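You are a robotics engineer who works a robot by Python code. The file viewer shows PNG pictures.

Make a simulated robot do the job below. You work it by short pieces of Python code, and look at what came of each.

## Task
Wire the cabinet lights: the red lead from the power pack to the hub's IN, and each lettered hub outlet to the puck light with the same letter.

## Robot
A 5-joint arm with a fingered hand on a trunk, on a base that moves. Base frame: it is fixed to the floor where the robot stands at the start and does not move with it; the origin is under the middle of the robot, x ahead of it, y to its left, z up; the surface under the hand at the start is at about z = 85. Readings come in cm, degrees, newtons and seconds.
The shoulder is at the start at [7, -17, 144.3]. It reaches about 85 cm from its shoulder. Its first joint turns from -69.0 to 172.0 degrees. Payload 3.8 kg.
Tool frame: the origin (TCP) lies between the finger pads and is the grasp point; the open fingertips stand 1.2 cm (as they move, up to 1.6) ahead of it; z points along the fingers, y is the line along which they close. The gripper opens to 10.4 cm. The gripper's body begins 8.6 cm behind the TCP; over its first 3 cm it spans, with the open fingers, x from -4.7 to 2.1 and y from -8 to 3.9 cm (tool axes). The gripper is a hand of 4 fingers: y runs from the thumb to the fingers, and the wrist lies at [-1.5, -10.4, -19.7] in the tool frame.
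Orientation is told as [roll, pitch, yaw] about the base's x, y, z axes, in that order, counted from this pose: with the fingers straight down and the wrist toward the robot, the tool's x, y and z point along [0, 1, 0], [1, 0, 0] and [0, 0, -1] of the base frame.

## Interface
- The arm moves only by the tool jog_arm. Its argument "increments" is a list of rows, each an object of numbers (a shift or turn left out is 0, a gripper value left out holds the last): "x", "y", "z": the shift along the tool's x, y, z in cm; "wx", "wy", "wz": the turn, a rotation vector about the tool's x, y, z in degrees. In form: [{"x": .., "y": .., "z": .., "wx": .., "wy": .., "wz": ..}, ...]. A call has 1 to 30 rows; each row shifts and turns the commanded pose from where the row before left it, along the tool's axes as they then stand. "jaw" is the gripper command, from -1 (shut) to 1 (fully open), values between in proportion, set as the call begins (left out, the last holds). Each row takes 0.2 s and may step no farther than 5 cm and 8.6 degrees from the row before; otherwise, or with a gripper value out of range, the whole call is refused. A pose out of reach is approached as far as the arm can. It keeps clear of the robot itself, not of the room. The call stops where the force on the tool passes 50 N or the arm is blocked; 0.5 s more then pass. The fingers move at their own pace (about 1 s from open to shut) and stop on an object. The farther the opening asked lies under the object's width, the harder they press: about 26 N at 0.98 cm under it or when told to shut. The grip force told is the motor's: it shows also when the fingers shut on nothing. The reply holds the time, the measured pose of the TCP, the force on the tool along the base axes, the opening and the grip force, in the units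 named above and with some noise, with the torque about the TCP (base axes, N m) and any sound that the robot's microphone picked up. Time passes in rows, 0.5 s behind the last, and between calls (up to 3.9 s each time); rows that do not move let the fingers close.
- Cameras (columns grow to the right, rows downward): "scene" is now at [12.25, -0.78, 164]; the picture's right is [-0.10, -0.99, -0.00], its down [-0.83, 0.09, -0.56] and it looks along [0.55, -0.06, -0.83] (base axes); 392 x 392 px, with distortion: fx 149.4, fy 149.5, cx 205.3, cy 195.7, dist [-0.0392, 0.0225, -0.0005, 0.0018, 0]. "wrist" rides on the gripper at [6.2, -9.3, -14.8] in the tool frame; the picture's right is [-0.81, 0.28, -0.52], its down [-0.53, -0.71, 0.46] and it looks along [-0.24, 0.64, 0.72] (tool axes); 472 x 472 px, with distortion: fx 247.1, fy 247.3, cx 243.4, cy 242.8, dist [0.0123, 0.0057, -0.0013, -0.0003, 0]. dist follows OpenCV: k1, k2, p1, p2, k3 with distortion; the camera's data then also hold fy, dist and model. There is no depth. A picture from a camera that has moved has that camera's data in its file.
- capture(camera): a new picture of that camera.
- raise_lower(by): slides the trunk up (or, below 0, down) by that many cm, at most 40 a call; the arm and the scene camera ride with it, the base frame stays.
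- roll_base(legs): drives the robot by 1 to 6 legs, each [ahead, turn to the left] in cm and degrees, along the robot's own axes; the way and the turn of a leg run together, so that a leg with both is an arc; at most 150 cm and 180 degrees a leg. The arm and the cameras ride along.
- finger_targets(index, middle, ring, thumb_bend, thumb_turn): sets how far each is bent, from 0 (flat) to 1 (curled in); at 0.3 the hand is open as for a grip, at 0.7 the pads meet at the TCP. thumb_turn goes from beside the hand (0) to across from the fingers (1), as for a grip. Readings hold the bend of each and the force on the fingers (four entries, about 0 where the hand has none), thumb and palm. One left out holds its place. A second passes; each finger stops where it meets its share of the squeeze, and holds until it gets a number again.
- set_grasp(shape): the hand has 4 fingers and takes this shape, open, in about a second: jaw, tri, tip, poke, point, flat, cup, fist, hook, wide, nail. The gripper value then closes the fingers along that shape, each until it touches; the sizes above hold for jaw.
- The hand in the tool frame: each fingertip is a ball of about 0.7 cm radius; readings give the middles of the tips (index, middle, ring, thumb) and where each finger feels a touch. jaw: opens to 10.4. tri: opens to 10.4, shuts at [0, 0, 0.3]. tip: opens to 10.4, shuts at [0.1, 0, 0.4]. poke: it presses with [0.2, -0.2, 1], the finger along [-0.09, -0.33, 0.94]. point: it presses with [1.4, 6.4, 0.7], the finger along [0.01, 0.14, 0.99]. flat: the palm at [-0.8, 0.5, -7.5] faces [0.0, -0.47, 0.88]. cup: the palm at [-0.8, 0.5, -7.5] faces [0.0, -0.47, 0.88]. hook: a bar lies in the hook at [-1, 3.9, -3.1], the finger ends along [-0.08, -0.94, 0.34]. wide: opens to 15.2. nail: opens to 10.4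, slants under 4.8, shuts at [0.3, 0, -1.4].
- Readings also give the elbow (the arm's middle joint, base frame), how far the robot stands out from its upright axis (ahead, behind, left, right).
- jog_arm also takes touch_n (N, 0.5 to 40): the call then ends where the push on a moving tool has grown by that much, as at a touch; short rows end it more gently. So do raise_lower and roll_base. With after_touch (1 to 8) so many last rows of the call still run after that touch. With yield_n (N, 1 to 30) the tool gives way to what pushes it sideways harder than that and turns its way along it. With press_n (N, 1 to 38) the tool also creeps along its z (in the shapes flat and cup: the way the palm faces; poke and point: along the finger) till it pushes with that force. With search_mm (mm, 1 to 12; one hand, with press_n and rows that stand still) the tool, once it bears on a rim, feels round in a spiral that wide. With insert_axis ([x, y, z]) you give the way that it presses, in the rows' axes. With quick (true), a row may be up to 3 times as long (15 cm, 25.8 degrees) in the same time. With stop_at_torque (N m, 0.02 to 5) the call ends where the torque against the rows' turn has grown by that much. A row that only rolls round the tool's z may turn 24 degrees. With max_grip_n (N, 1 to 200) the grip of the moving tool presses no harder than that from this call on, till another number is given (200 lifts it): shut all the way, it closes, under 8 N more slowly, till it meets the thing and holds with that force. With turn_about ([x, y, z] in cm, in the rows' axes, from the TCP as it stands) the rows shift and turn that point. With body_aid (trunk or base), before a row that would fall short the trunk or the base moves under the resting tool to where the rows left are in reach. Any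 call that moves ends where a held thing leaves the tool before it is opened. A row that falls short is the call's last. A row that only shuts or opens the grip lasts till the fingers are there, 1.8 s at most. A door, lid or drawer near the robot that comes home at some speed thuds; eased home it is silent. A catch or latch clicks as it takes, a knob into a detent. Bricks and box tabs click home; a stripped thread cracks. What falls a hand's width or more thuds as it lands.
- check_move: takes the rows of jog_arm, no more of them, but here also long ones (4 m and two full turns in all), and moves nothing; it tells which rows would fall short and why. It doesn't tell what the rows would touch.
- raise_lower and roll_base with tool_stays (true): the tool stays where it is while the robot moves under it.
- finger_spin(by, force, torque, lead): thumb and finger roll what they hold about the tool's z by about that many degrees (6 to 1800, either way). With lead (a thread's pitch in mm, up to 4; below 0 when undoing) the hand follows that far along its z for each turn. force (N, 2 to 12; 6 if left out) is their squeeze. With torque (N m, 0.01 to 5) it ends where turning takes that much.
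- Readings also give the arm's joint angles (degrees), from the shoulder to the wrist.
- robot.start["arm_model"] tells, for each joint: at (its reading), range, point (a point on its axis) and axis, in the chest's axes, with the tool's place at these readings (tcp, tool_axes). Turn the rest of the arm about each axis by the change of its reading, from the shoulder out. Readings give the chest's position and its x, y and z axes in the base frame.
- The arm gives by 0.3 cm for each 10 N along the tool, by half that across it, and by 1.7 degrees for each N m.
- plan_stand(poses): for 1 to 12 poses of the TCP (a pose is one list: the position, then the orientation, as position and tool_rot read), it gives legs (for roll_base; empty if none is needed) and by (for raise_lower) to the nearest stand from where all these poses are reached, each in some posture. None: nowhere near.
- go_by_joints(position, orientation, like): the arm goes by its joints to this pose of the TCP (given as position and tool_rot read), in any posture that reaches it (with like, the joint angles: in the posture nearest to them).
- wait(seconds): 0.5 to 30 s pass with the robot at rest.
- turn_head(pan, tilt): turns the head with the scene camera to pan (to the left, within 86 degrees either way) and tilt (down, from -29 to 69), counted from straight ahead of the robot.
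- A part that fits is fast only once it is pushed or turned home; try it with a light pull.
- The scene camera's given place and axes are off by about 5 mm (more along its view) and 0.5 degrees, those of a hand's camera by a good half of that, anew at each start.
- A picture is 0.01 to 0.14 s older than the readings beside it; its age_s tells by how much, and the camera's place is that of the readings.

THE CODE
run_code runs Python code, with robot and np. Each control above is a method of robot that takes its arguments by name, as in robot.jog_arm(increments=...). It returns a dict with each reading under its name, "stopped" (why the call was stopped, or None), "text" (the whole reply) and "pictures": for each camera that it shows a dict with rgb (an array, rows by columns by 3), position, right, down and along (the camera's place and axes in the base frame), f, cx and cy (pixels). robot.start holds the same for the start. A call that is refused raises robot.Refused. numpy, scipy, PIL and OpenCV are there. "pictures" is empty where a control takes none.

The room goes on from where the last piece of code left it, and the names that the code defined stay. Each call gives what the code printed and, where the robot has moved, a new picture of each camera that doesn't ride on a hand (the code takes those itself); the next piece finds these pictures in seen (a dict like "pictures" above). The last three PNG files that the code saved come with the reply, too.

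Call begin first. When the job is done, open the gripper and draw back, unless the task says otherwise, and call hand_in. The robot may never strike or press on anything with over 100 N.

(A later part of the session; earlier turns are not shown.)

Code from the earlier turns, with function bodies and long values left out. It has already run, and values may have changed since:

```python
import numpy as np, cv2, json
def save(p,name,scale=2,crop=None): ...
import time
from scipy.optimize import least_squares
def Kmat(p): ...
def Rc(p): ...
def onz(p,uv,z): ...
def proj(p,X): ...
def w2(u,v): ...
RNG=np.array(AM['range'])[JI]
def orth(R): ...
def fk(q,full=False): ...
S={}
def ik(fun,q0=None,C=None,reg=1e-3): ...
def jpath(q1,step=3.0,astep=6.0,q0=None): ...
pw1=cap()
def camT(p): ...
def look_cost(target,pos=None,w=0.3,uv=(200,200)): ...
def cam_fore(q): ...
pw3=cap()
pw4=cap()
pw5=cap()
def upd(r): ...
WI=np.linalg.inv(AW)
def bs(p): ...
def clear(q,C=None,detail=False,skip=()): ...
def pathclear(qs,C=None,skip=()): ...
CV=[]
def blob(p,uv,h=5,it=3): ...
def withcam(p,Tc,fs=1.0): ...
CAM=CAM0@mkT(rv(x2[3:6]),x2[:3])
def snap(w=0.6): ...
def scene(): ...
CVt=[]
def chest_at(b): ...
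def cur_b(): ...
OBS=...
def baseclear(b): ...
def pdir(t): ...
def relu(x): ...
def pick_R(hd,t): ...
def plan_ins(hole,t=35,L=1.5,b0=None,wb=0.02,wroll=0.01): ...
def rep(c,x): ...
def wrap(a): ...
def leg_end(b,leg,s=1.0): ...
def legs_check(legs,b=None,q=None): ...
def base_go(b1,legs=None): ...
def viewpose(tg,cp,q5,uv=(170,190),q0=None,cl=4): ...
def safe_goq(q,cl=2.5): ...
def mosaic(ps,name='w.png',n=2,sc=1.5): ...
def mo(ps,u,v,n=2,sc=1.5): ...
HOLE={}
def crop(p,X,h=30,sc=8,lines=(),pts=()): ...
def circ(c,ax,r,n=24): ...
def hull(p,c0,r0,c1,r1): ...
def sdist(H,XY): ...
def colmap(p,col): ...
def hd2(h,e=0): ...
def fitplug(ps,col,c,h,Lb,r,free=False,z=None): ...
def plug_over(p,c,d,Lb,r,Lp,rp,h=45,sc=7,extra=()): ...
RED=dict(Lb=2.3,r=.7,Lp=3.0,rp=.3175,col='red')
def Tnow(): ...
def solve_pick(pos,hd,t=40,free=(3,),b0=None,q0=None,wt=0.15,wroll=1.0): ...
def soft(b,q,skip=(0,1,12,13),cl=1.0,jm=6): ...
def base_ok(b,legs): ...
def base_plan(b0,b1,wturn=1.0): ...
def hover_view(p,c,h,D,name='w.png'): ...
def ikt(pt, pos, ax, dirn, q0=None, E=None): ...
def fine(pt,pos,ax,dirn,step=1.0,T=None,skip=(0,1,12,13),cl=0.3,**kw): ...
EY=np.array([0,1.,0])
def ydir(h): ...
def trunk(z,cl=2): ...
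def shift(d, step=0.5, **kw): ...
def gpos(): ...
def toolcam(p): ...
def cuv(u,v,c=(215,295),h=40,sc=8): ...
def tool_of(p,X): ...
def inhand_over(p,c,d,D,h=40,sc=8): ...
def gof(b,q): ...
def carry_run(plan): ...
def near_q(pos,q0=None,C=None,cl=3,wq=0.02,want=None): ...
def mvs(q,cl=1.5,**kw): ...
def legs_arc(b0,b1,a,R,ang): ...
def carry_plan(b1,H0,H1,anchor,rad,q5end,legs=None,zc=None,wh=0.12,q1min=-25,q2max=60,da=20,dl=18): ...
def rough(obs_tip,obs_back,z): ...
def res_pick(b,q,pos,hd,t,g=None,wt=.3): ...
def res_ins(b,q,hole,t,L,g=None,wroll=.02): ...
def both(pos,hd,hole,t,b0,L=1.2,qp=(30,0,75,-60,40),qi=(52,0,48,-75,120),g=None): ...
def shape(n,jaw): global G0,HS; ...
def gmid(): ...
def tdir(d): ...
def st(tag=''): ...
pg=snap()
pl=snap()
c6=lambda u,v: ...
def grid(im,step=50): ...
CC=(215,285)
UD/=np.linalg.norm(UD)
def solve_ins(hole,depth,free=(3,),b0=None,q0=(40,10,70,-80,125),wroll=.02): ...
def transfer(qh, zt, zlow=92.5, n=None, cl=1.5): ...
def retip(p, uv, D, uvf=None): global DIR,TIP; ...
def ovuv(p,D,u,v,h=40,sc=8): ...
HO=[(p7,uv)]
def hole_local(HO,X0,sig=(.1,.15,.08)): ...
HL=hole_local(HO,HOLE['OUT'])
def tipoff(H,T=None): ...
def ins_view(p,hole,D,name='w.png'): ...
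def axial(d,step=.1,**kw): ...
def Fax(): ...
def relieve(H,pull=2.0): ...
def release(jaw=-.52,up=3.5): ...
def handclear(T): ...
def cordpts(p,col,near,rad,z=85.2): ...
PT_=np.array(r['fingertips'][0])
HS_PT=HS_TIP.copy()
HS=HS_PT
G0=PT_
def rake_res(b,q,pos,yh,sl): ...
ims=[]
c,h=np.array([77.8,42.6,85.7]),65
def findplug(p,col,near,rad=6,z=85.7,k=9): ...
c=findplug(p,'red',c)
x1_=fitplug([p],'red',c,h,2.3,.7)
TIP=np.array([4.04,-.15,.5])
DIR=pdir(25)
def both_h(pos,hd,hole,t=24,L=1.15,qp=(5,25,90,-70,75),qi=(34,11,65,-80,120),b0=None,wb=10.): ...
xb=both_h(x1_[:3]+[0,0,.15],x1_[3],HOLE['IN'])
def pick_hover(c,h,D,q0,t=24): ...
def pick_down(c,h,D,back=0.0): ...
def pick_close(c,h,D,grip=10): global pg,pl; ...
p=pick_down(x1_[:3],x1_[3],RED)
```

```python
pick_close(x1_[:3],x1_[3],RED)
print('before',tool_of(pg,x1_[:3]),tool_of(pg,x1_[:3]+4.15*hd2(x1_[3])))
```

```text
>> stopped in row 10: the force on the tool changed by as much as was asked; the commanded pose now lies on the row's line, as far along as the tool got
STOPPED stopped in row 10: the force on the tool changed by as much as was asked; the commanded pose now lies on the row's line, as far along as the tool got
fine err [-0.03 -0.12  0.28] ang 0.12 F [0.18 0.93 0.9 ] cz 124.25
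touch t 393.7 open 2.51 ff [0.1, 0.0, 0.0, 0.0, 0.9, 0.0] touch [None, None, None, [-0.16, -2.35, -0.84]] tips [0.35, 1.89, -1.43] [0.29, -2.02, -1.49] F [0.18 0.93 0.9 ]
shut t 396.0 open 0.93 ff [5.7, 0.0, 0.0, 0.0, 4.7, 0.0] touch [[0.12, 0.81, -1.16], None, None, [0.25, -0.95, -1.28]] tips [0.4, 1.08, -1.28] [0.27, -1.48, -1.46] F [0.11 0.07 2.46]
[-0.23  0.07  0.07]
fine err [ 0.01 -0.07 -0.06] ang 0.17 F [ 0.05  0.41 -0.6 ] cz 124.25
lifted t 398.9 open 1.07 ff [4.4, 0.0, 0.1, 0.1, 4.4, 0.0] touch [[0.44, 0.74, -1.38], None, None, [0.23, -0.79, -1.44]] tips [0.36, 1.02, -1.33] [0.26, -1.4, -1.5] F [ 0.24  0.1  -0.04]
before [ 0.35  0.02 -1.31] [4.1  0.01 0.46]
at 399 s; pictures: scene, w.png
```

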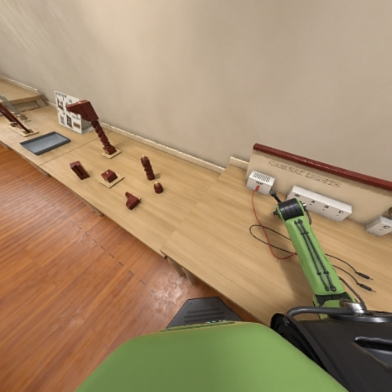

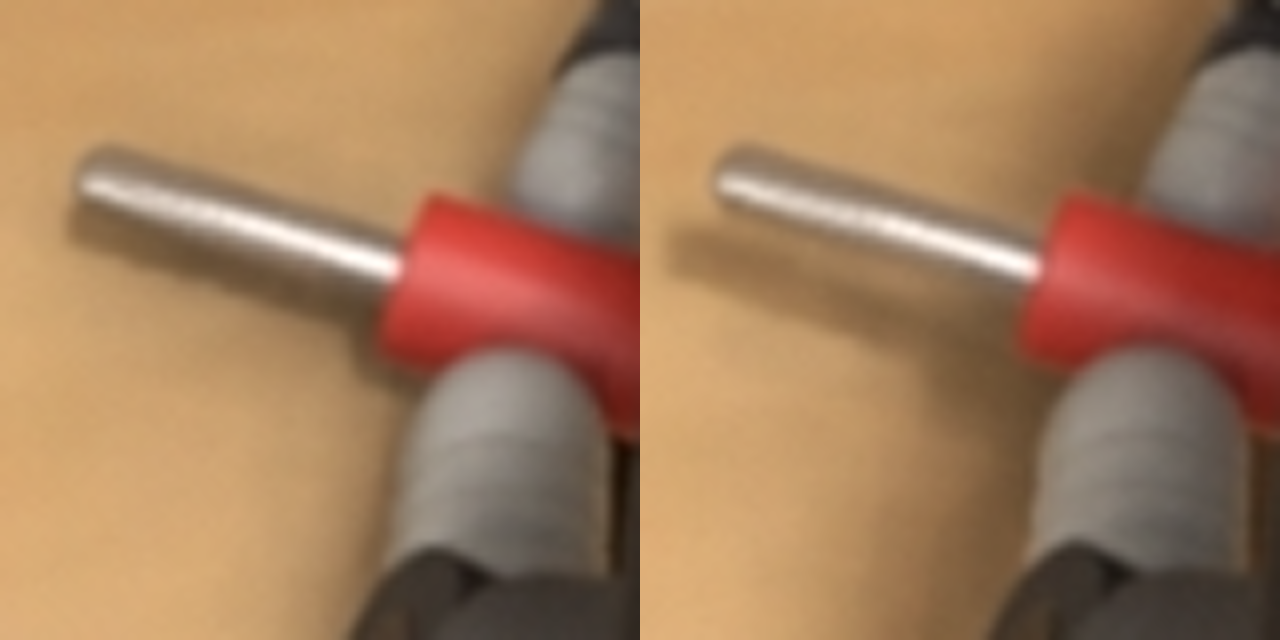

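```python
c8=lambda u,v: cuv(u,v,CC,40,8)
def set_inhand(tip,front,z):
    global TIP,DIR
    ta=tool_of(pg,onz(pg,c8(*tip),z)); fa=tool_of(pg,onz(pg,c8(*front),z)); TIP=ta; DIR=(ta-fa)/np.linalg.norm(ta-fa); print('tip',ta,'front',fa,'len %.2f'%np.linalg.norm(ta-fa),'dir',DIR)
set_inhand((72,177),(406,270),85.7)
def to_socket(name,D,q0,far=6.):
    H=HOLE[name]; bi,qi=solve_ins(H,D['Lp'],q0=q0)
    qh,e=ik(lambda T:np.r_[(WI@T@np.r_[TIP,1])[:3]-H+far*UD-[0,0,2.5],20*((WI@T)[:3,:3]@DIR-UD)],qi,chest_at(bi)); assert e<.3,(e,qh)
    if gpos()[2]<90: mvs(near_q(gpos()+[-1.5,0,3.5],cl=1,wq=.01),cl=.3)
    transfer(qh,bi[3])
def approach(name,D,dists=(6,3.2,1.0)):
    global HL,HO
    H=HOLE[name]; HO=[]
    for dd in dists:
        fine(TIP,H-dd*UD,DIR,UD,step=.8); p=snap(); uv=blob(p,proj(p,H),7 if D['rp']>.3 else 5); HO.append((p,uv)); print(dd,uv-proj(p,H),tipoff(H,p['T']))
    HL=hole_local(HO,H); ins_view(p,HL,D); st(); return p
to_socket('IN',RED,xb[10:]); p=approach('IN',RED)
```

```text
tip [ 4.07 -0.17  0.45] front [ 1.34 -0.05 -0.84] len 3.02 dir [ 0.9  -0.04  0.43]
cost 0.26 b [ 13.51  43.79  36.67 135.12] q [ 22.24  27.5   69.62 -85.95 132.38] roll -21 base [ 3. 11.] {'table': (2.9, 8), 'board': (2.76, 20), 'rail': (1.94, 20), 'hub': (0.42, 13)}
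[75.7 40.  92.4] 4.4 1.06
[75.8 37.8 92. ] 4.4 1.06
fine err [ 0.03 -0.02 -0.02] ang 0.26 F [0.1  0.01 0.4 ] cz 135.47
6 [-0.75  0.21] [-5.95  0.03 -0.05]
fine err [-0.02  0.09 -0.01] ang 0.36 F [-0.42  0.15 -0.8 ] cz 135.47
3.2 [0.89 1.36] [-3.26  0.09 -0.01]
fine err [ 0.07 -0.08  0.1 ] ang 0.11 F [-0.51  0.03  0.3 ] cz 135.47
1.0 [0.76 1.3 ] [-0.94 -0.04 -0.02]
hole [85.95 37.8  89.01] [-0.06  0.07  0.03] [ 1.5   1.16 -1.06 -0.72 -0.66 -0.54 -0.6   0.44  0.43]
 t 411.3 open 1.06 ff [4.4, 0.0, 0.1, 0.1, 4.4, 0.0] touch [[0.41, 0.72, -1.38], None, None, [0.33, -0.84, -1.52]] tips [0.36, 1.02, -1.33] [0.26, -1.4, -1.5] F [-0.26 -0.05  0.14]
at 411 s; pictures: scene, w.png
```

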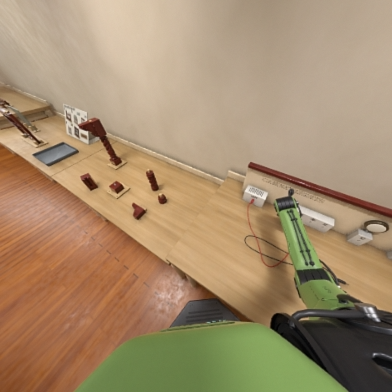

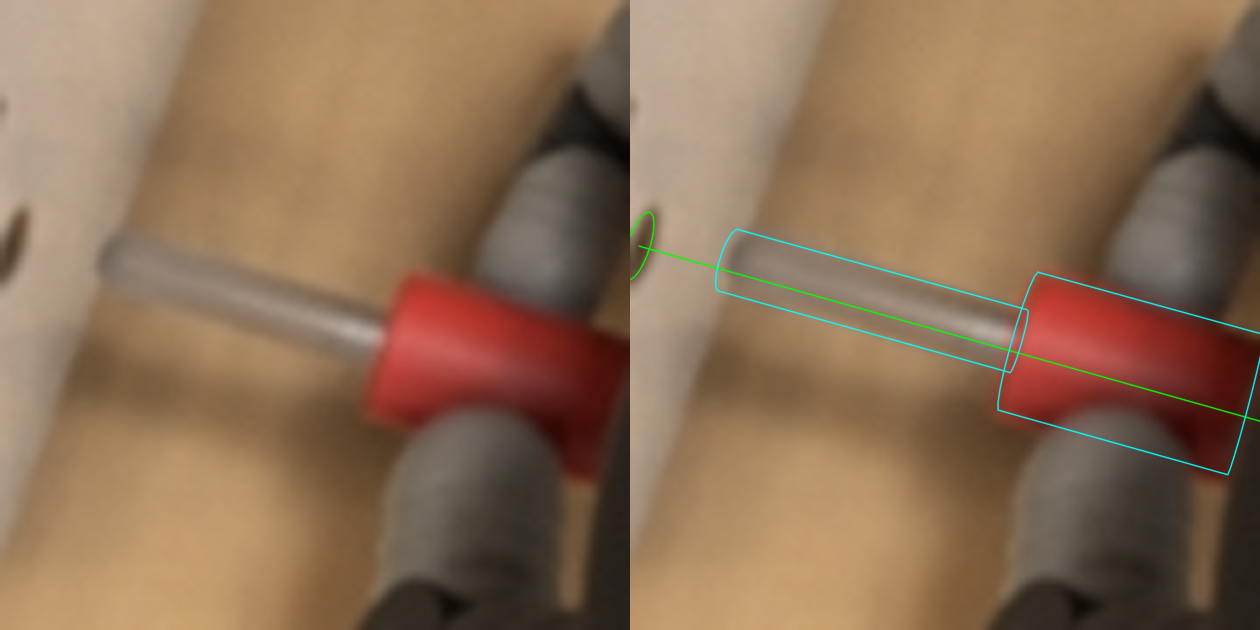

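```python
def enter(D,depth):
    upd(robot.jog_arm(increments=[{},{}],jaw=-1,max_grip_n=200))
    fine(TIP,HL-0.4*UD,DIR,UD,step=.3)
    r=fine(TIP,HL+depth*UD,DIR,UD,step=.12,touch_n=2.0)
    p=snap(); st(); print('tip',tipoff(HL)); ins_view(p,HL,D); return p
p=enter(RED,1.0)
```

```text
fine err [-0.02 -0.05  0.15] ang 0.19 F [-0.19  0.68  0.  ] cz 135.47
  >> stopped in row 12: the force on the tool changed by as much as was asked; the commanded pose now lies on the row's line, as far along as the tool got
STOPPED stopped in row 12: the force on the tool changed by as much as was asked; the commanded pose now lies on the row's line, as far along as the tool got
fine err [-0.09  0.03 -0.05] ang 0.16 F [-1.7  -0.13  0.3 ] cz 135.47
 t 416.6 open 0.84 ff [11.8, 0.0, 0.0, 0.1, 11.6, 0.0] touch [[0.34, 0.68, -1.3], None, None, [0.33, -0.95, -1.36]] tips [0.39, 0.98, -1.39] [0.47, -1.36, -1.51] F [-0.91 -0.71  0.01]
tip [ 0.91  0.03 -0.05]
at 417 s; pictures: scene, w.png
```

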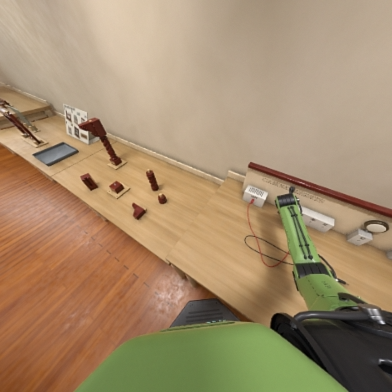

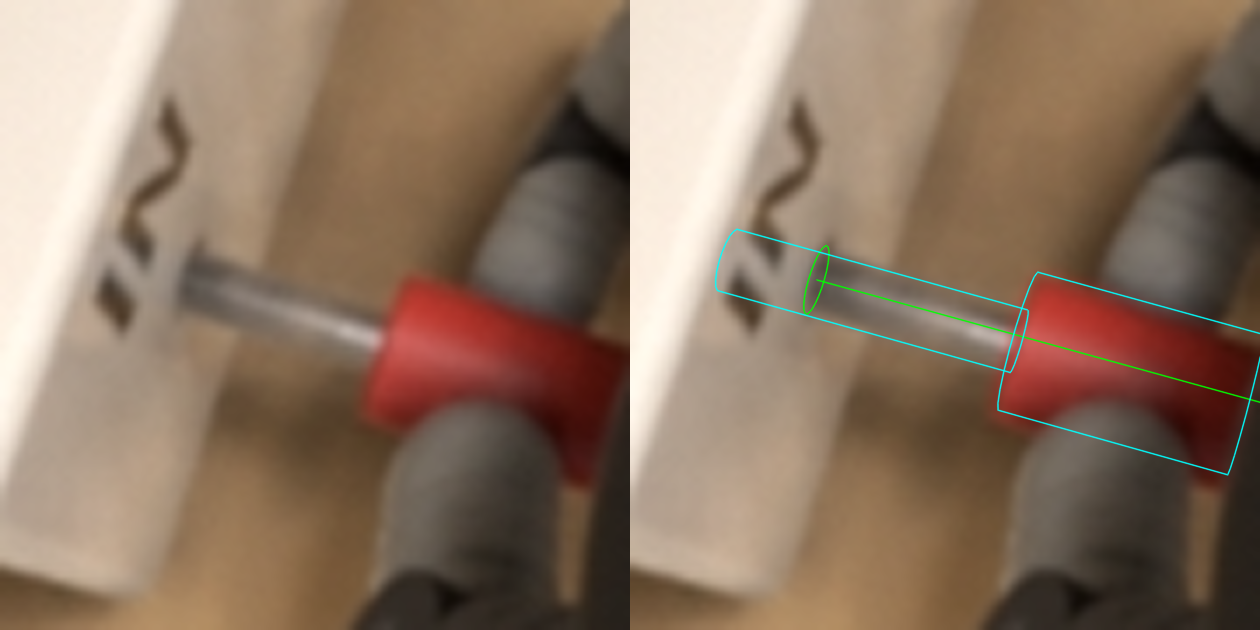

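```python
def home(D,F=16,n=5):
    heard=False
    for i in range(n):
        r=upd(robot.jog_arm(increments=[{}]*5,press_n=F,insert_axis=tdir(UD))); st(); print('tip',tipoff(HL))
        if heard or r['stopped']: break
        heard=heard or 'snap' in r['text'] or 'click' in r['text']
        if tipoff(HL)[0]>D['Lp']+0.45: break
    p=snap(); ins_view(p,HL,D); return heard
r=fine(TIP,HL+2.0*UD,DIR,UD,step=.15,touch_n=6.0); st()
print(home(RED))
```

```text
fine err [-0.17 -0.1  -0.04] ang 0.27 F [-6.15 -0.82 -0.9 ] cz 135.45
 t 418.5 open 0.84 ff [23.3, 0.0, 0.1, 0.0, 21.8, 0.0] touch [[0.35, 0.58, -1.24], None, None, [0.29, -0.82, -1.46]] tips [0.35, 0.98, -1.45] [0.3, -1.26, -1.59] F [-6.15 -0.82 -0.9 ]
 t 419.9 open 0.83 ff [23.4, 0.1, 0.0, 0.0, 22.6, 0.1] touch [[0.29, 0.64, -1.28], None, None, [0.3, -0.78, -1.43]] tips [0.26, 1.03, -1.4] [0.21, -1.29, -1.56] F [-8.67 -0.99 -0.35]
tip [ 2.47 -0.21 -0.02]
  >> heard: snap
 t 421.2 open 0.83 ff [23.4, 0.0, 0.0, 0.0, 22.6, 0.0] touch [[0.27, 0.65, -1.33], None, None, [0.28, -0.71, -1.34]] tips [0.26, 1.03, -1.4] [0.21, -1.29, -1.56] F [-8.32 -0.5  -0.79]
tip [ 3.19 -0.   -0.09]
 t 422.5 open 0.83 ff [23.4, 0.1, 0.0, 0.0, 24.1, 0.1] touch [[0.28, 0.58, -1.28], None, None, [0.3, -0.76, -1.37]] tips [0.26, 1.03, -1.4] [0.21, -1.29, -1.56] F [-12.33   0.37  -0.99]
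tip [ 3.26 -0.11 -0.04]
True
at 423 s; pictures: scene, w.png
```

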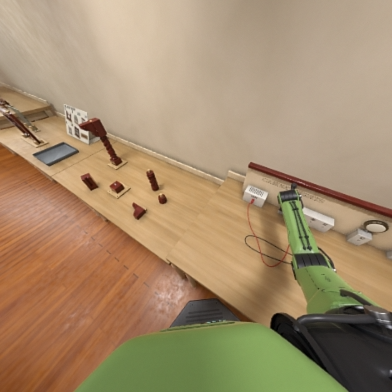

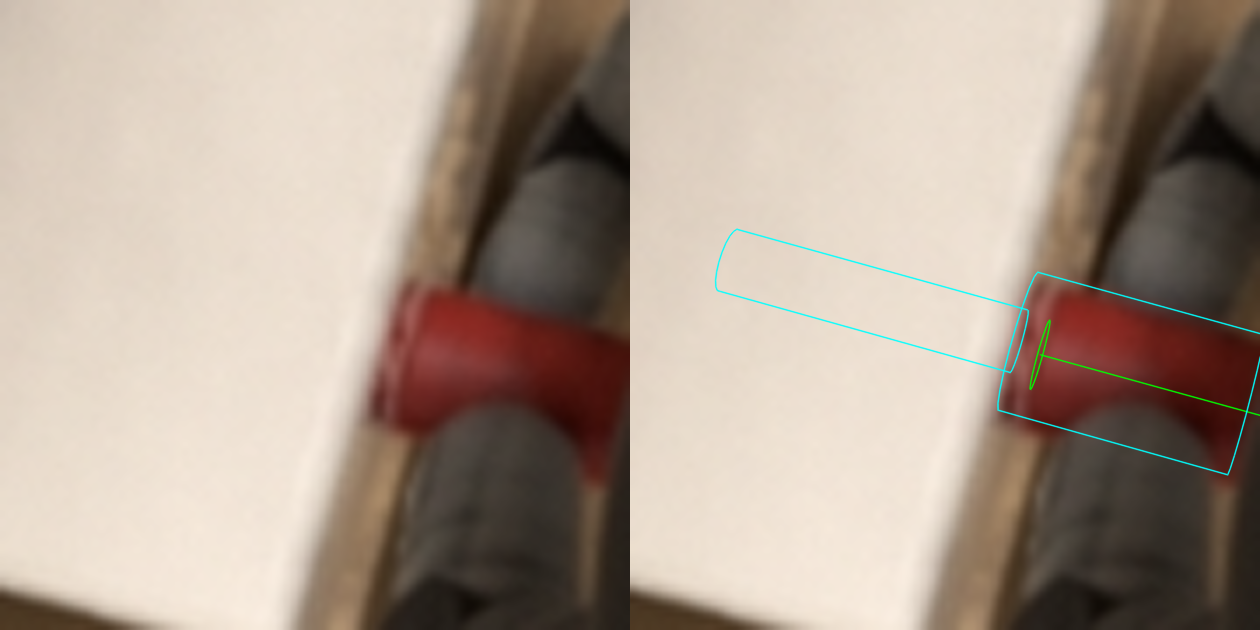

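```python
relieve(HL); release()
shift(np.array([-5,0,2.]),step=1); p=snap()
OBS['plugIN']=([82.3,37,88.2],[86,38.5,89.7])
mosaic([cv2.resize(p['rgb'],(640,640)),crop(p,HL-UD,40,8,[circ(HL,UD,.7)])],'w.png',2,1)
trunk(144); safe_goq(np.array([-5,15,125,-90,90.])); upd(robot.turn_head(pan=-55,tilt=50))
ps5=scene(); save(ps5,'s.png',4,(80,110,360,310))
```

```text
F -16.6 [ 3.24 -0.11 -0.06]
F -11.5 [ 3.21 -0.1  -0.02]
F -5.5 [ 3.23 -0.03 -0.03]
F -2.8 [ 3.17 -0.07 -0.05]
F -1.9 [ 3.07 -0.08 -0.13]
F -0.1 [ 3.06 -0.05 -0.09]
F 1.0 [ 3.06 -0.11 -0.02]
F 2.5 [ 3.05 -0.06 -0.01]
F 1.6 [ 3.05 -0.03  0.01]
open t 433.8 open 2.59 ff [0.0, 0.0, 0.1, 0.0, 0.0, 0.0] touch None tips [0.14, 2.01, -1.43] [0.28, -2.13, -1.54] F [-0.16 -1.31 -0.49]
fine err [0.05 0.01 0.17] ang 0.26 F [-0.37 -0.25 -0.7 ] cz 135.45
away t 435.7 open 2.59 ff [0.0, 0.1, 0.0, 0.0, 0.1, 0.0] touch None tips [0.14, 2.01, -1.43] [0.28, -2.13, -1.54] F [-0.37 -0.25 -0.7 ]
fine err [ 0.04  0.16 -0.17] ang 0.29 F [-0.17 -0.22 -0.6 ] cz 135.45
at 443 s; pictures: scene, w.png, s.png
```

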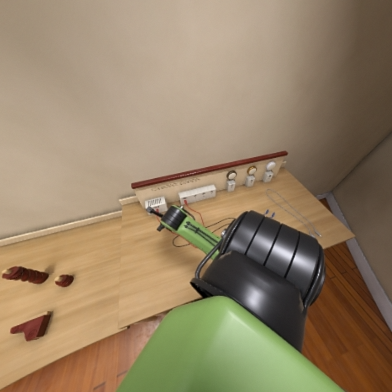

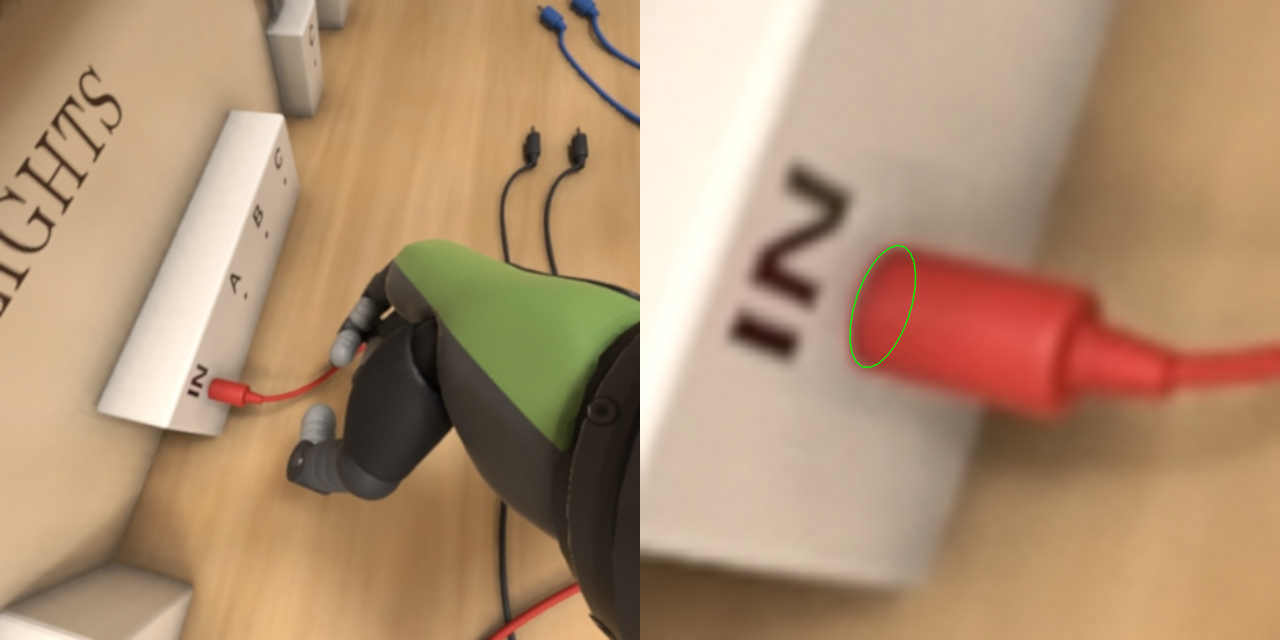

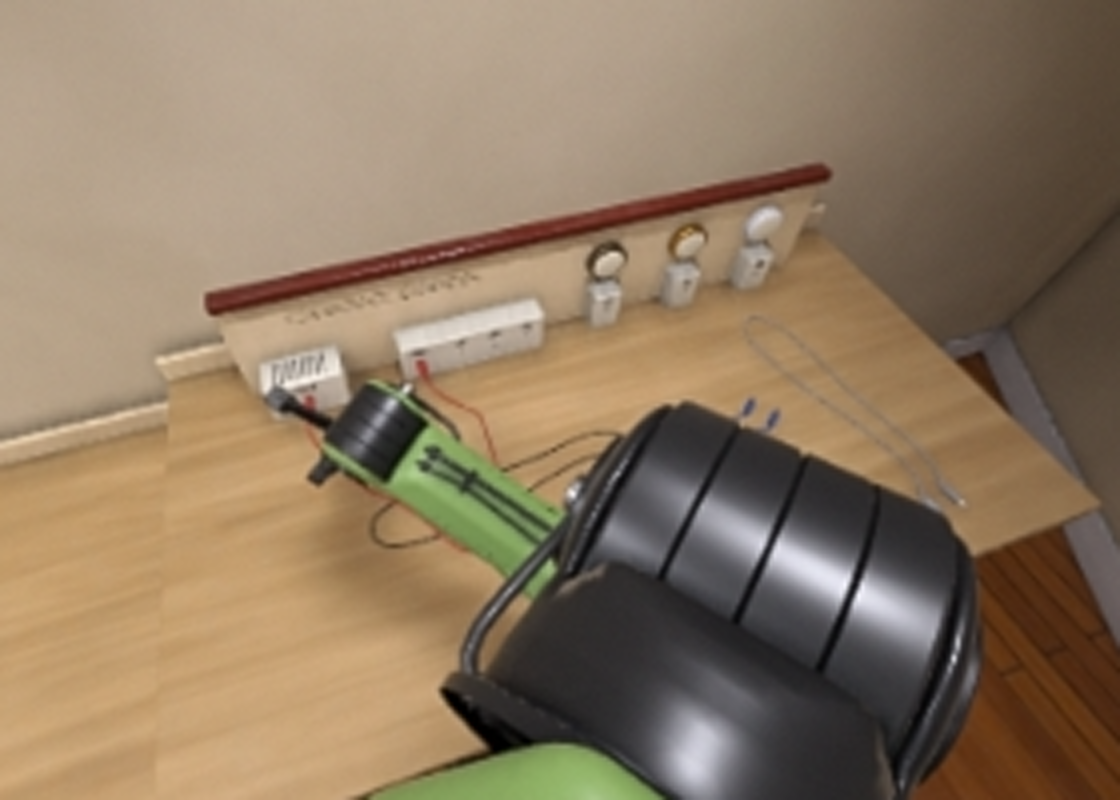

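```python
def scan_pick(pos,hd,t=24,n=10,seed=0,q5r=(-100,170),b0=None,wb=0.01):
    rng=np.random.default_rng(seed); out=[]; b0=np.array([12,pos[1]+5,30,135.]) if b0 is None else np.array(b0,float)
    def res(x): return np.r_[res_pick(x[:4],x[4:],pos,hd,t,wt=.5),wb*(x[:4]-b0)*[1,1,1,.3],relu(x[8]-q5r[1]),relu(q5r[0]-x[8]),.3*relu(x[5]-70),.3*relu(-35-x[4]),relu(abs(x[2])-100),relu(-15-x[0])]
    for i in range(n):
        x0=np.r_[rng.uniform(0,15),pos[1]+rng.uniform(-35,45),rng.uniform(-50,90),rng.uniform(125,146),rng.uniform(-10,50),rng.uniform(0,55),rng.uniform(30,100),rng.uniform(-110,-20),rng.uniform(*q5r)]
        s=least_squares(res,x0,max_nfev=40); out.append((s.cost,s.x))
    out.sort(key=lambda a:a[0]); return out
t0=time.time()
for hd in (-95,-70,-45,-20,180):
    print('heading',hd)
    for c,x in scan_pick(np.array([64,10,85.8]) if hd!=180 else np.array([40,-24,85.8]),hd,n=8)[:2]: rep(c,x)
print(time.time()-t0)
```

```text
heading -95
cost 15.65 b [  6.58  53.75  24.77 122.76] q [  48.97   45.41   21.35 -111.    168.42] roll -1 base [ 2.2 20.9] {'table': (0.73, 8)}
cost 15.65 b [  6.58  53.75  24.77 122.76] q [  48.97   45.41   21.35 -111.    168.42] roll -1 base [ 2.2 20.9] {'table': (0.73, 8)}
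heading -70
cost 0.04 b [ -1.29  39.82  37.86 126.35] q [  39.68   43.27   29.31 -108.84  166.  ] roll 0 base [16.6 25.6] {'table': (0.61, 8)}
cost 0.04 b [  1.62  42.86  32.82 128.63] q [  35.19   40.2    35.48 -109.    166.  ] roll 0 base [12.4 23.8] {'table': (0.61, 8)}
heading -45
cost 0.02 b [  7.91  33.62  36.24 137.33] q [   7.02   32.11   69.92 -109.    166.  ] roll -0 base [14.4 16.7] {'table': (0.61, 8)}
cost 0.02 b [  5.88  32.44  37.63 136.55] q [  10.16   32.77   66.53 -109.    165.31] roll 0 base [16.6 18.4] {'table': (0.61, 8)}
heading -20
cost 0.02 b [  9.41  28.89  41.38 134.51] q [  -9.84   36.23   94.97 -109.    158.12] roll -0 base [17.2 14.1] {'table': (0.6, 8)}
cost 0.02 b [  9.39  28.9   41.36 134.5 ] q [  -9.81   36.24   94.95 -109.    158.08] roll -0 base [17.2 14.1] {'table': (0.6, 8)}
heading 180
cost 12.65 b [ -2.03 -62.57 100.49 132.36] q [-50.28  73.51  83.57  18.96  96.99] roll 1 base [ 9.3 16. ] {'table': (0.63, 8)}
cost 85.35 b [ 12.49 -86.33  69.57 122.93] q [ 40.84  -9.78  64.49 -71.14 -11.85] roll -2 base [14.6  6.2] {'table': (0.76, 1)}
20.207183361053467
at 443 s; pictures: none, as the robot has not moved
```

```python
def viewpose(tg,cp,q5,uv=(170,190),q0=None,cl=4):
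    f=look_cost(bs(tg),bs(cp),0.4,uv); best=None
    def res(x):
        q=np.r_[x,q5]; return np.r_[f(S['C']@fk(q))*[.3,.3,.3,1,1,1],5*max(0,cl-clear(q)),3*max(0,7.5-cam_fore(q))]
    lo=RNG[:4,0]+[35,1,15,4]; hi=RNG[:4,1]-[2,80,4,2]
    for x0 in (S['q'][:4],np.array([10,30,80,-90.]),np.array([30,5,50,-70.])):
        s=least_squares(res,np.clip(x0,lo+.1,hi-.1),bounds=(lo,hi),max_nfev=40)
        if best is None or s.cost<best.cost-.05: best=s
    return np.r_[best.x,q5]
def views(specs,uv=(160,210),cl=5):
    out=[]
    for tg,cp,q5 in specs:
        q=viewpose(tg,cp,q5,uv=uv,cl=cl); print(q,(WI@S['C']@fk(q)@CAM)[:3,3],pathclear(jpath(q))); safe_goq(q); out.append(snap())
    mosaic(out); return out
trunk(138)
BV=views([([62,10,85.5],[58,20,106],60),([62,10,85.5],[62,22,106],120)])
```

```text
[ -31.     52.61  107.35 -110.87   60.  ] [58.01 26.61 98.64] (4.53, 8.9)
[ -30.91   44.46  108.59 -110.9   120.  ] [60.87 27.37 99.99] (4.54, 8.9)
at 450 s; pictures: scene, w.png
```

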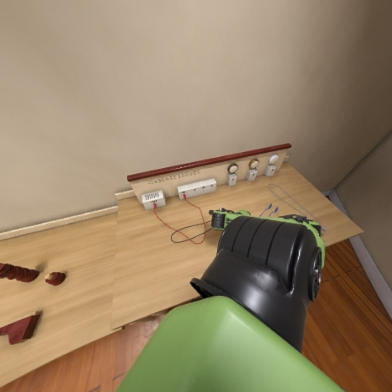

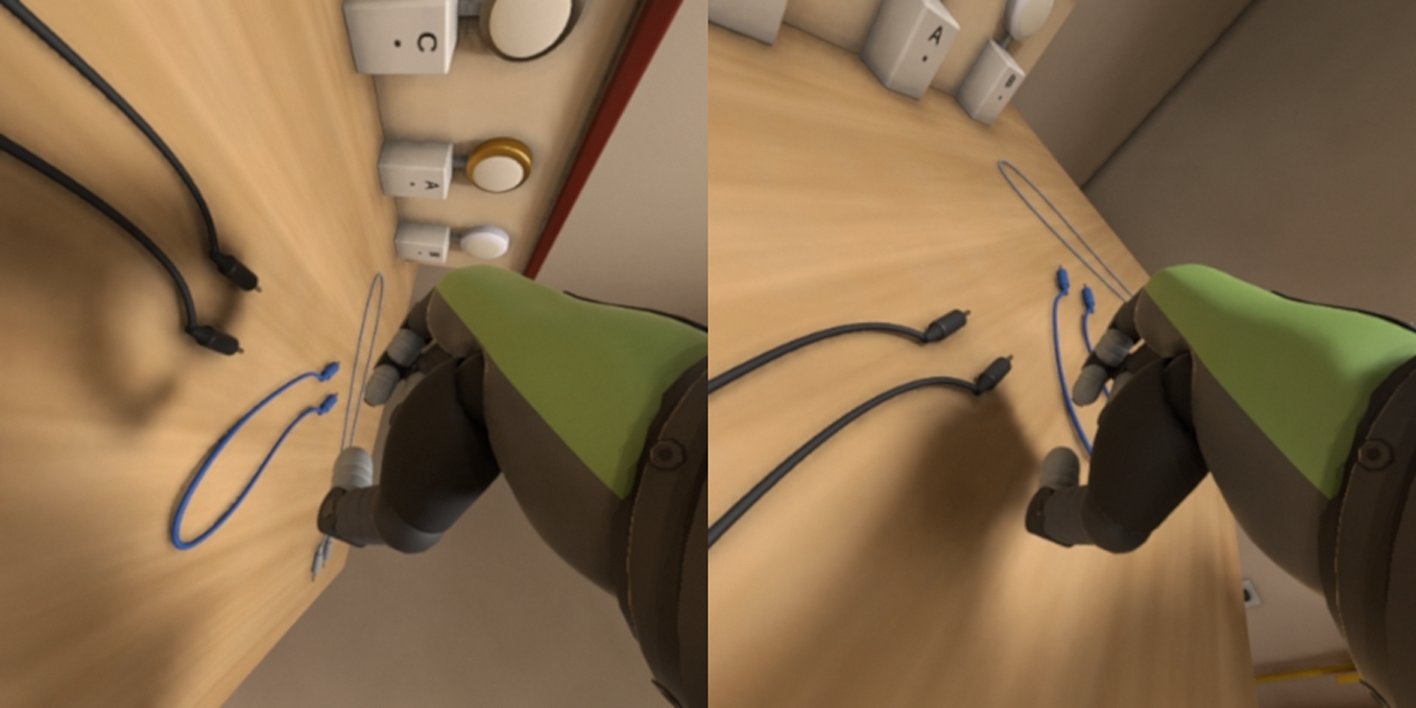

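```python
CG=np.mean([np.linalg.inv(p['T0'])@camT(q) for p,q in zip(CVt,CV)],axis=0); CG[:3,:3]=orth(CG[:3,:3])
def oldp(p): return withcam(p,WI@camT(p)@np.linalg.inv(CG)@CAM)
o1,o3,o4,o5=[oldp(x) for x in (pw1,pw3,pw4,pw5)]
K=[]
for tips,cs in [([(261,291),(970,311)],[(240,274),(948,323)]),([(243,352),(1013,355)],[(219,342),(995,373)])]:
    c,h=rough([mo(BV,*a) for a in tips],[mo(BV,*a) for a in cs],85.6); x=fitplug(BV+[o1],'black',c,h,2.2,.55,True); print(c,h,x); K.append(x)
for a,c_ in [((908,243),(848,215))]:
    c,h=rough([(o3,w2(*a))],[(o3,w2(*c_))],85.6); xbl=fitplug([o3,o1,CVt[1]],'blue',c,h,2.2,.55,True); print('blue',c,h,xbl,onz(o3,w2(*a),xbl[2]))
GR=[]
for a,c_ in [((213,318),(202,277)),((283,325),(277,285))]:
    c,h=rough([(o4,w2(*a))],[(o4,w2(*c_))],85.6); xg=fitplug([o4,o5],'grey',c,h,2.2,.55,True); print('grey',c,h,xg); GR.append(xg)
mosaic([plug_over(p,x[:3],hd2(x[3]),x[4],x[5],1.45,.175,30,7) for p,x in [(BV[0],K[0]),(BV[1],K[1]),(o1,K[0]),(o3,xbl),(o4,GR[0]),(o5,GR[1])]],'w.png',3,1)
```

```text
[64.89  9.21 85.6 ] -88.22416004115082 [ 64.72   9.72  85.67 -86.63   2.63   0.63]
[60.83  9.07 85.6 ] -87.32557255374773 [ 60.81   9.66  85.7  -86.29   2.91   0.61]
blue [ 60.54 -12.    85.6 ] -53.36456972553268 [ 60.31 -11.86  86.2  -54.19   2.31   0.54] [ 61.75 -13.74  86.2 ]
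grey [ 40.41 -24.9   85.6 ] -170.10133023866973 [  40.21  -24.63   85.02 -170.46    2.47    0.57]
grey [ 41.22 -28.8   85.6 ] -170.5219874459592 [  40.91  -28.56   84.95 -169.83    2.49    0.58]
at 450 s; pictures: w.png
```

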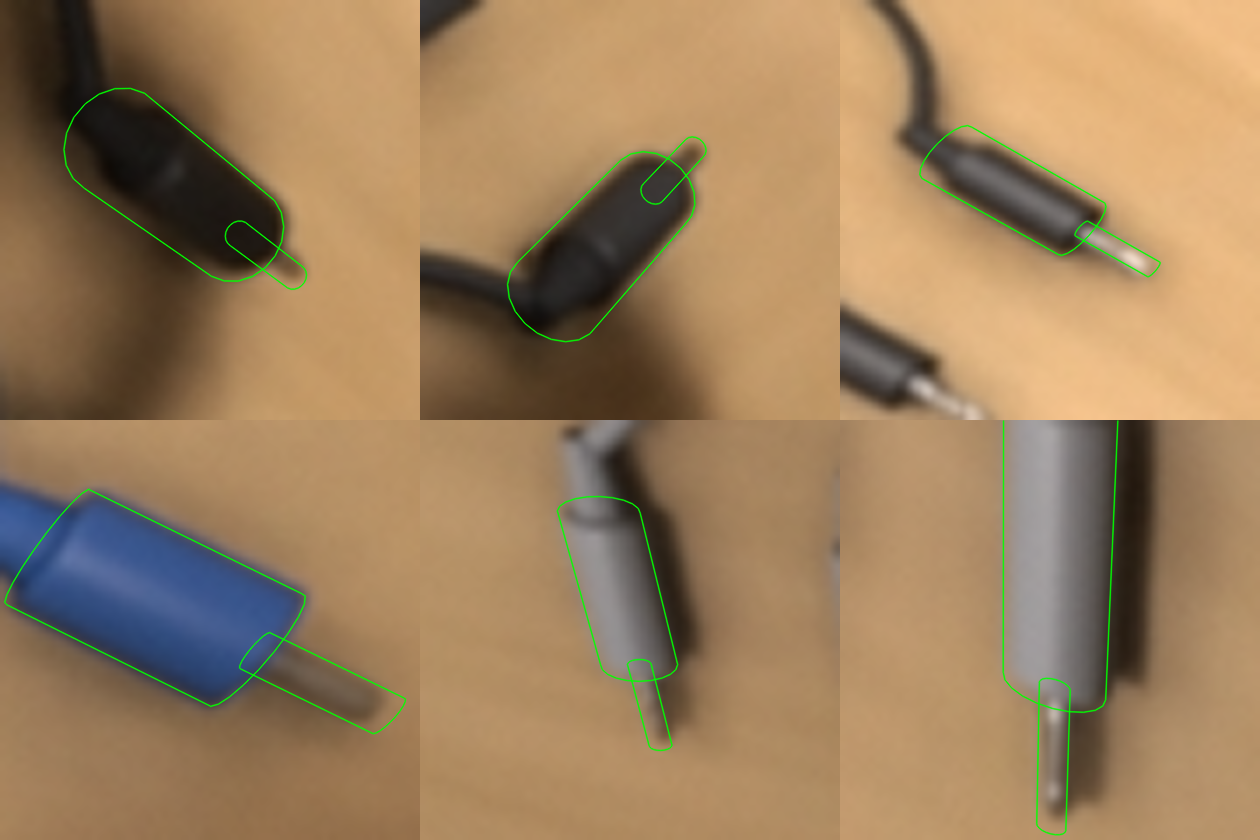

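```python
_cm=colmap
def colmap(p,col):
    if col=='black':
        I=p['rgb'].astype(float)+12; R,B=I[...,0],I[...,2]; return np.clip(((B-R)/(B+R)+0.27)/0.2,0,1)*np.clip((190-R)/70,0,1)
    return _cm(p,col)
SM=dict(Lb=2.3,r=.55,Lp=1.4,rp=.175)
K=[fitplug(BV+[o1],'black',[x[0],9.4,85.55],-87,2.3,.55) for x in K]; print(K)
mosaic([plug_over(p,x[:3],hd2(x[3]),x[4],x[5],1.4,.175,30,7) for x in K for p in BV+[o1]],'w.png',3,1)
for t in (24,28):
  for c,x in scan_pick(K[0][:3]+[0,0,.25],K[0][3],t=t,n=8,q5r=(100,168),b0=[8,45,30,130])[:2]: rep(c,x)
```

```text
[array([ 64.81,   9.5 ,  85.55, -88.23,   2.3 ,   0.46]), array([ 60.83,   9.24,  85.55, -88.89,   2.3 ,   0.48])]
cost 1.28 b [  6.34  53.05  27.91 122.96] q [  45.65   47.46   22.47 -109.69  166.59] roll -0 base [ 2.8 20.4] {'table': (0.62, 8)}
cost 1.28 b [  6.34  53.05  27.91 122.96] q [  45.65   47.46   22.47 -109.69  166.59] roll -0 base [ 2.8 20.4] {'table': (0.62, 8)}
cost 2.74 b [  6.22  53.4   29.32 122.78] q [  44.1    48.79   22.6  -109.35  167.16] roll -0 base [ 2.7 20.1] {'table': (0.51, 8)}
cost 2.74 b [  6.22  53.4   29.32 122.78] q [  44.1    48.79   22.6  -109.35  167.16] roll -0 base [ 2.7 20.1] {'table': (0.51, 8)}
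at 450 s; pictures: w.png
```

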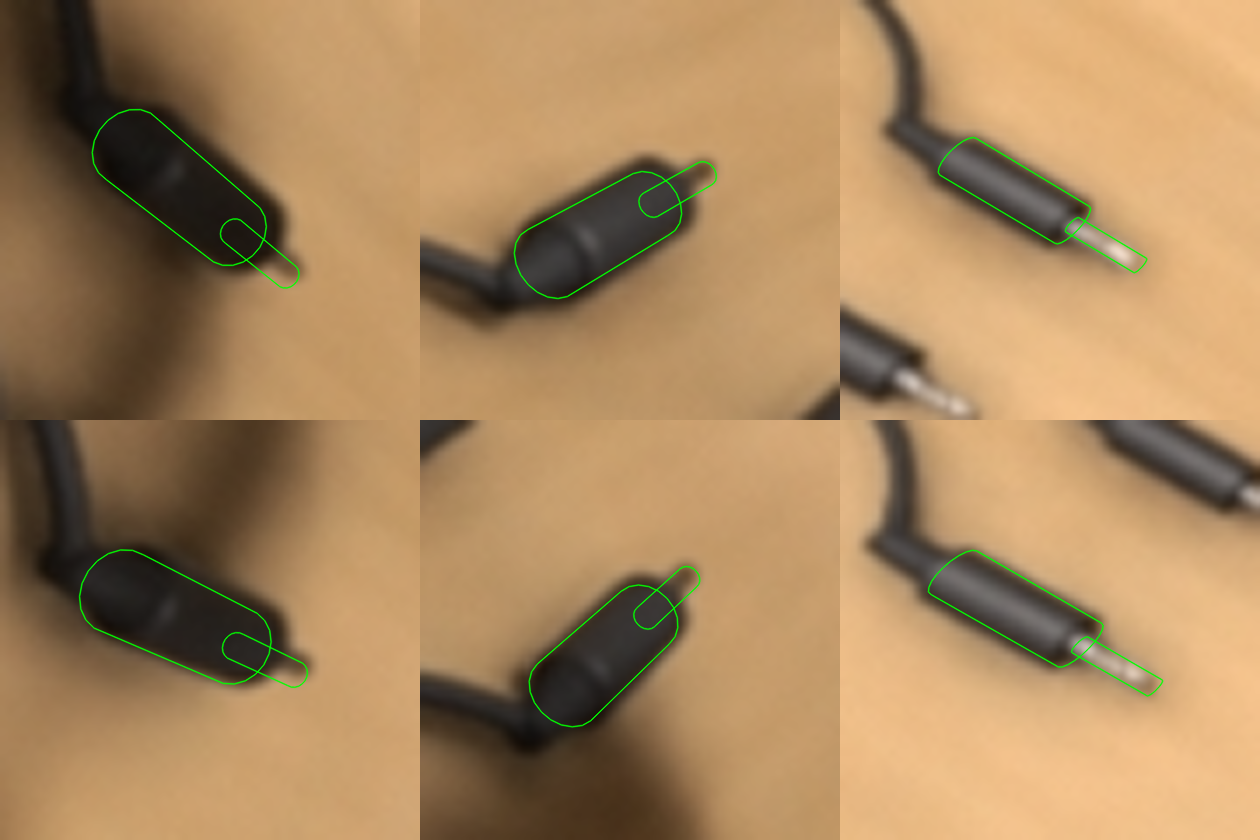

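```python
def point_shape():
    global HS,G0
    r=upd(robot.set_grasp(shape='point')); HS=HS_PT; G0=PT_
def solve_rake(pts,q0=None,free=(3,),b0=None):
    b0=cur_b() if b0 is None else np.array(b0,float); free=list(free); best=None; mid=np.mean(pts,axis=0)
    def full(x):
        b=b0.copy(); b[free]=x[5:]; return b
    def res(x):
        b=full(x); T=WI@chest_at(b)@fk(x[:5])
        return np.r_[10*((T@np.r_[PT_,1])[:3]-mid),4*(T[:3,2]-[0,0,-1]),soft(b,x[:5],skip=(0,1),cl=1.5,jm=14),.01*(b-b0),.004*(x[:5]-S['q']),.2*relu(-25-x[0])]
    for x0 in ([q0] if q0 is not None else [S['q'],[10,30,80,-90,60],[25,5,70,-70,0],[10,30,70,-90,130]]):
        s=least_squares(res,np.r_[x0,b0[free]],max_nfev=50)
        if best is None or s.cost<best.cost: best=s
    b=full(best.x); rep(best.cost,np.r_[b,best.x[:5]]); T=WI@chest_at(b)@fk(best.x[:5]); print('z',T[:3,2],'y',T[:3,1]); return b,best.x[:5],T[:3,1].copy()
def rake(pts,b,q,YD):
    qh,e=ik(lambda T:np.r_[(WI@T@np.r_[G0,1])[:3]-pts[0]-[0,0,4],20*((WI@T)[:3,1]-YD)],q,chest_at(b)); assert e<.5,(e,qh)
    transfer(qh,b[3],zlow=94)
    fine(G0,pts[0]+[0,0,1.5],EY,YD,step=.8); p0=snap()
    r=fine(G0,pts[0],EY,YD,step=.4,touch_n=2,cl=.1); st()
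    for x in pts[1:]:
        r=fine(G0,x,EY,YD,step=.3,touch_n=3,cl=.1)
        if r['stopped']: break
    p1=snap(); return p0,p1
trunk(143); point_shape()
pts=np.array([[63.1,7.7,85.85],[65.2,7.6,85.85],[66.4,8.3,85.85]])
bk,qk,YD=solve_rake(pts)
```

```text
cost 0.03 b [ 13.52  43.77  36.67 147.  ] q [-25.03  37.98  82.36 -71.15 116.6 ] roll 1 base [ 3. 11.] {'table': (1.96, 1)}
z [ 0.01 -0.02 -1.  ] y [ 0.38 -0.92  0.03]
at 453 s; pictures: scene
```

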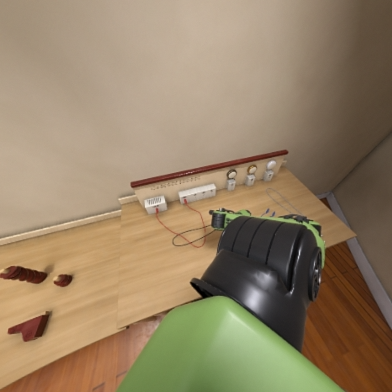

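```python
p0,p1=rake(pts,bk,qk,YD)
shift(np.array([-.5,0,1.2]),step=.5,cl=0); shift(np.array([-3,2,5.]),step=1.); p2=snap()
mosaic([crop(p,K[0][:3],60,4) for p in (p0,p1,p2)],'w.png',3,1)
```

```text
[63.1  7.7 89.8] 0.1 0.0
fine err [-0.15 -0.11  0.13] ang 0.12 F [-0.01  0.1  -0.6 ] cz 146.95
fine err [-0.15 -0.09 -0.06] ang 0.01 F [ 0.17  0.22 -0.2 ] cz 146.95
 t 459.1 open 0.0 ff [0.0, 0.0, 0.0, 0.0, 0.0, 0.0] touch None tips [1.41, 6.32, 0.01] [1.81, 3.07, -2.68] F [ 0.17  0.22 -0.2 ]
fine err [ 0.1  -0.06  0.08] ang 0.07 F [-0.47 -0.26 -1.6 ] cz 146.95
fine err [-0.12  0.03  0.07] ang 0.03 F [-1.21  0.75  0.6 ] cz 146.95
fine err [ 0.03 -0.03 -0.05] ang 0.13 F [-0.48 -0.97 -0.2 ] cz 146.95
fine err [0.05 0.03 0.02] ang 0.04 F [ 0.36 -0.46 -0.1 ] cz 146.95
at 467 s; pictures: scene, w.png
```

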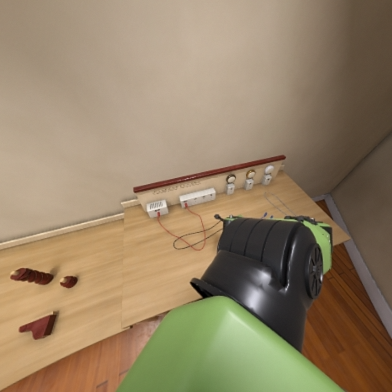

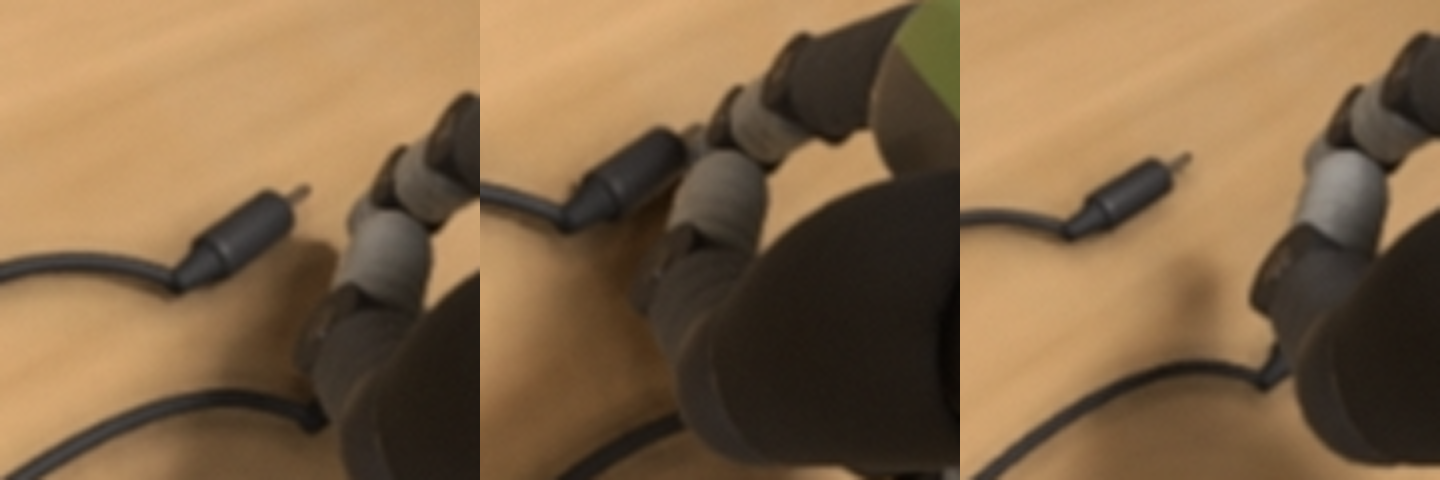

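```python
c,h=rough([(p2,cuv(1190-960,155,np.round(proj(p2,K[0][:3])).astype(int),60,4))],[(p2,cuv(1138-960,192,np.round(proj(p2,K[0][:3])).astype(int),60,4))],85.55); print(c,h)
K1=fitplug([p2],'black',c,h,2.3,.55); print(K1)
shape('nail',-0.58)
K2=np.array([60.83,9.2,85.55,-88.])
for c,x in scan_pick(K2[:3]+[0,0,.25],K2[3],t=24,n=6,q5r=(100,168),b0=[8,45,30,130])[:1]: rep(c,x)
xb=both_h(K2[:3]+[0,0,.25],K2[3],HOLE['hA'],qp=x[4:],qi=(45,25,40,-70,125),b0=x[:4],wb=0.001)
```

```text
[66.97  9.93 85.55] -86.85571641653114
[ 67.03  10.22  85.55 -89.38   2.3    0.55]
nail 2.01 [[0.28, 1.42, -1.38], [-0.89, -0.42, -4.82], [-2.52, -0.66, -5.57], [0.24, -1.78, -1.59]]
cost 0.01 b [  4.14  55.03  26.05 123.54] q [  44.23   47.42   23.   -109.    166.  ] roll 0 base [ 3.8 23. ] {'table': (0.6, 8)}
cost 1.31 b [  4.82  55.49  24.78 124.12] q [  43.43   46.45   24.21 -109.01  166.03] roll -0 base [ 3.  22.7] {'table': (0.61, 8)}
cost 1.31 b [  4.82  55.49  24.78 129.66] q [ 50.13  31.27  28.66 -63.32 105.46] roll -20 base [ 3.  22.7] {'table': (2.75, 8), 'rail': (2.29, 20), 'hub': (0.51, 1), 'plugIN': (2.83, 13)}
at 470 s; pictures: scene
```

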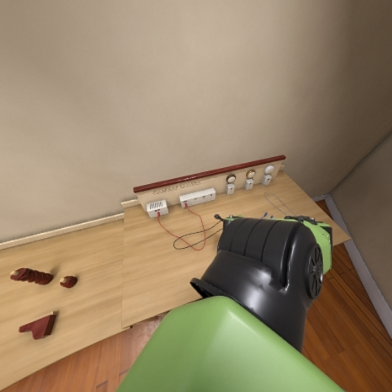

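```python
safe_goq(np.array([5,25,110,-95,140.]))
base_go(xb[:3]+[-.3,0,0])
def pick_hover(c,h,D,q0,t=24,up=4.5):
    b,qg=solve_pick(np.array(c)+[0,0,.25],h,t=t,q0=q0,wt=.6)
    transfer(qg,b[3]+up,zlow=95); return b,qg
b,qg=pick_hover(K2[:3],K2[3],SM,xb[5:10],up=9)
p=snap(); save(p,'w.png',2)
```

```text
legs [[0.0, -43.7], [-27.3, 0.0], [0.0, 31.8], [20.0, 0.0]] clear [ 3.05 11.07 13.14]
b [  4.17  55.49  26.32 147.04] None
cost 0.05 b [  4.17  55.49  26.32 123.14] q [  44.14   48.19   22.93 -109.03  165.53] poserr [ 0. -0.  0.] yaw 0.0 roll 0.1 t 24.2 base [ 3.6 22.9] {'table': (0.59, 8)} cam 8.9
[ 64.5  33.3 103.4] 0.0 2.26
[64.1 20.2 97.7] 0.0 2.26
[61.1  9.4 94.8] 0.0 2.26
at 489 s; pictures: scene, w.png
```

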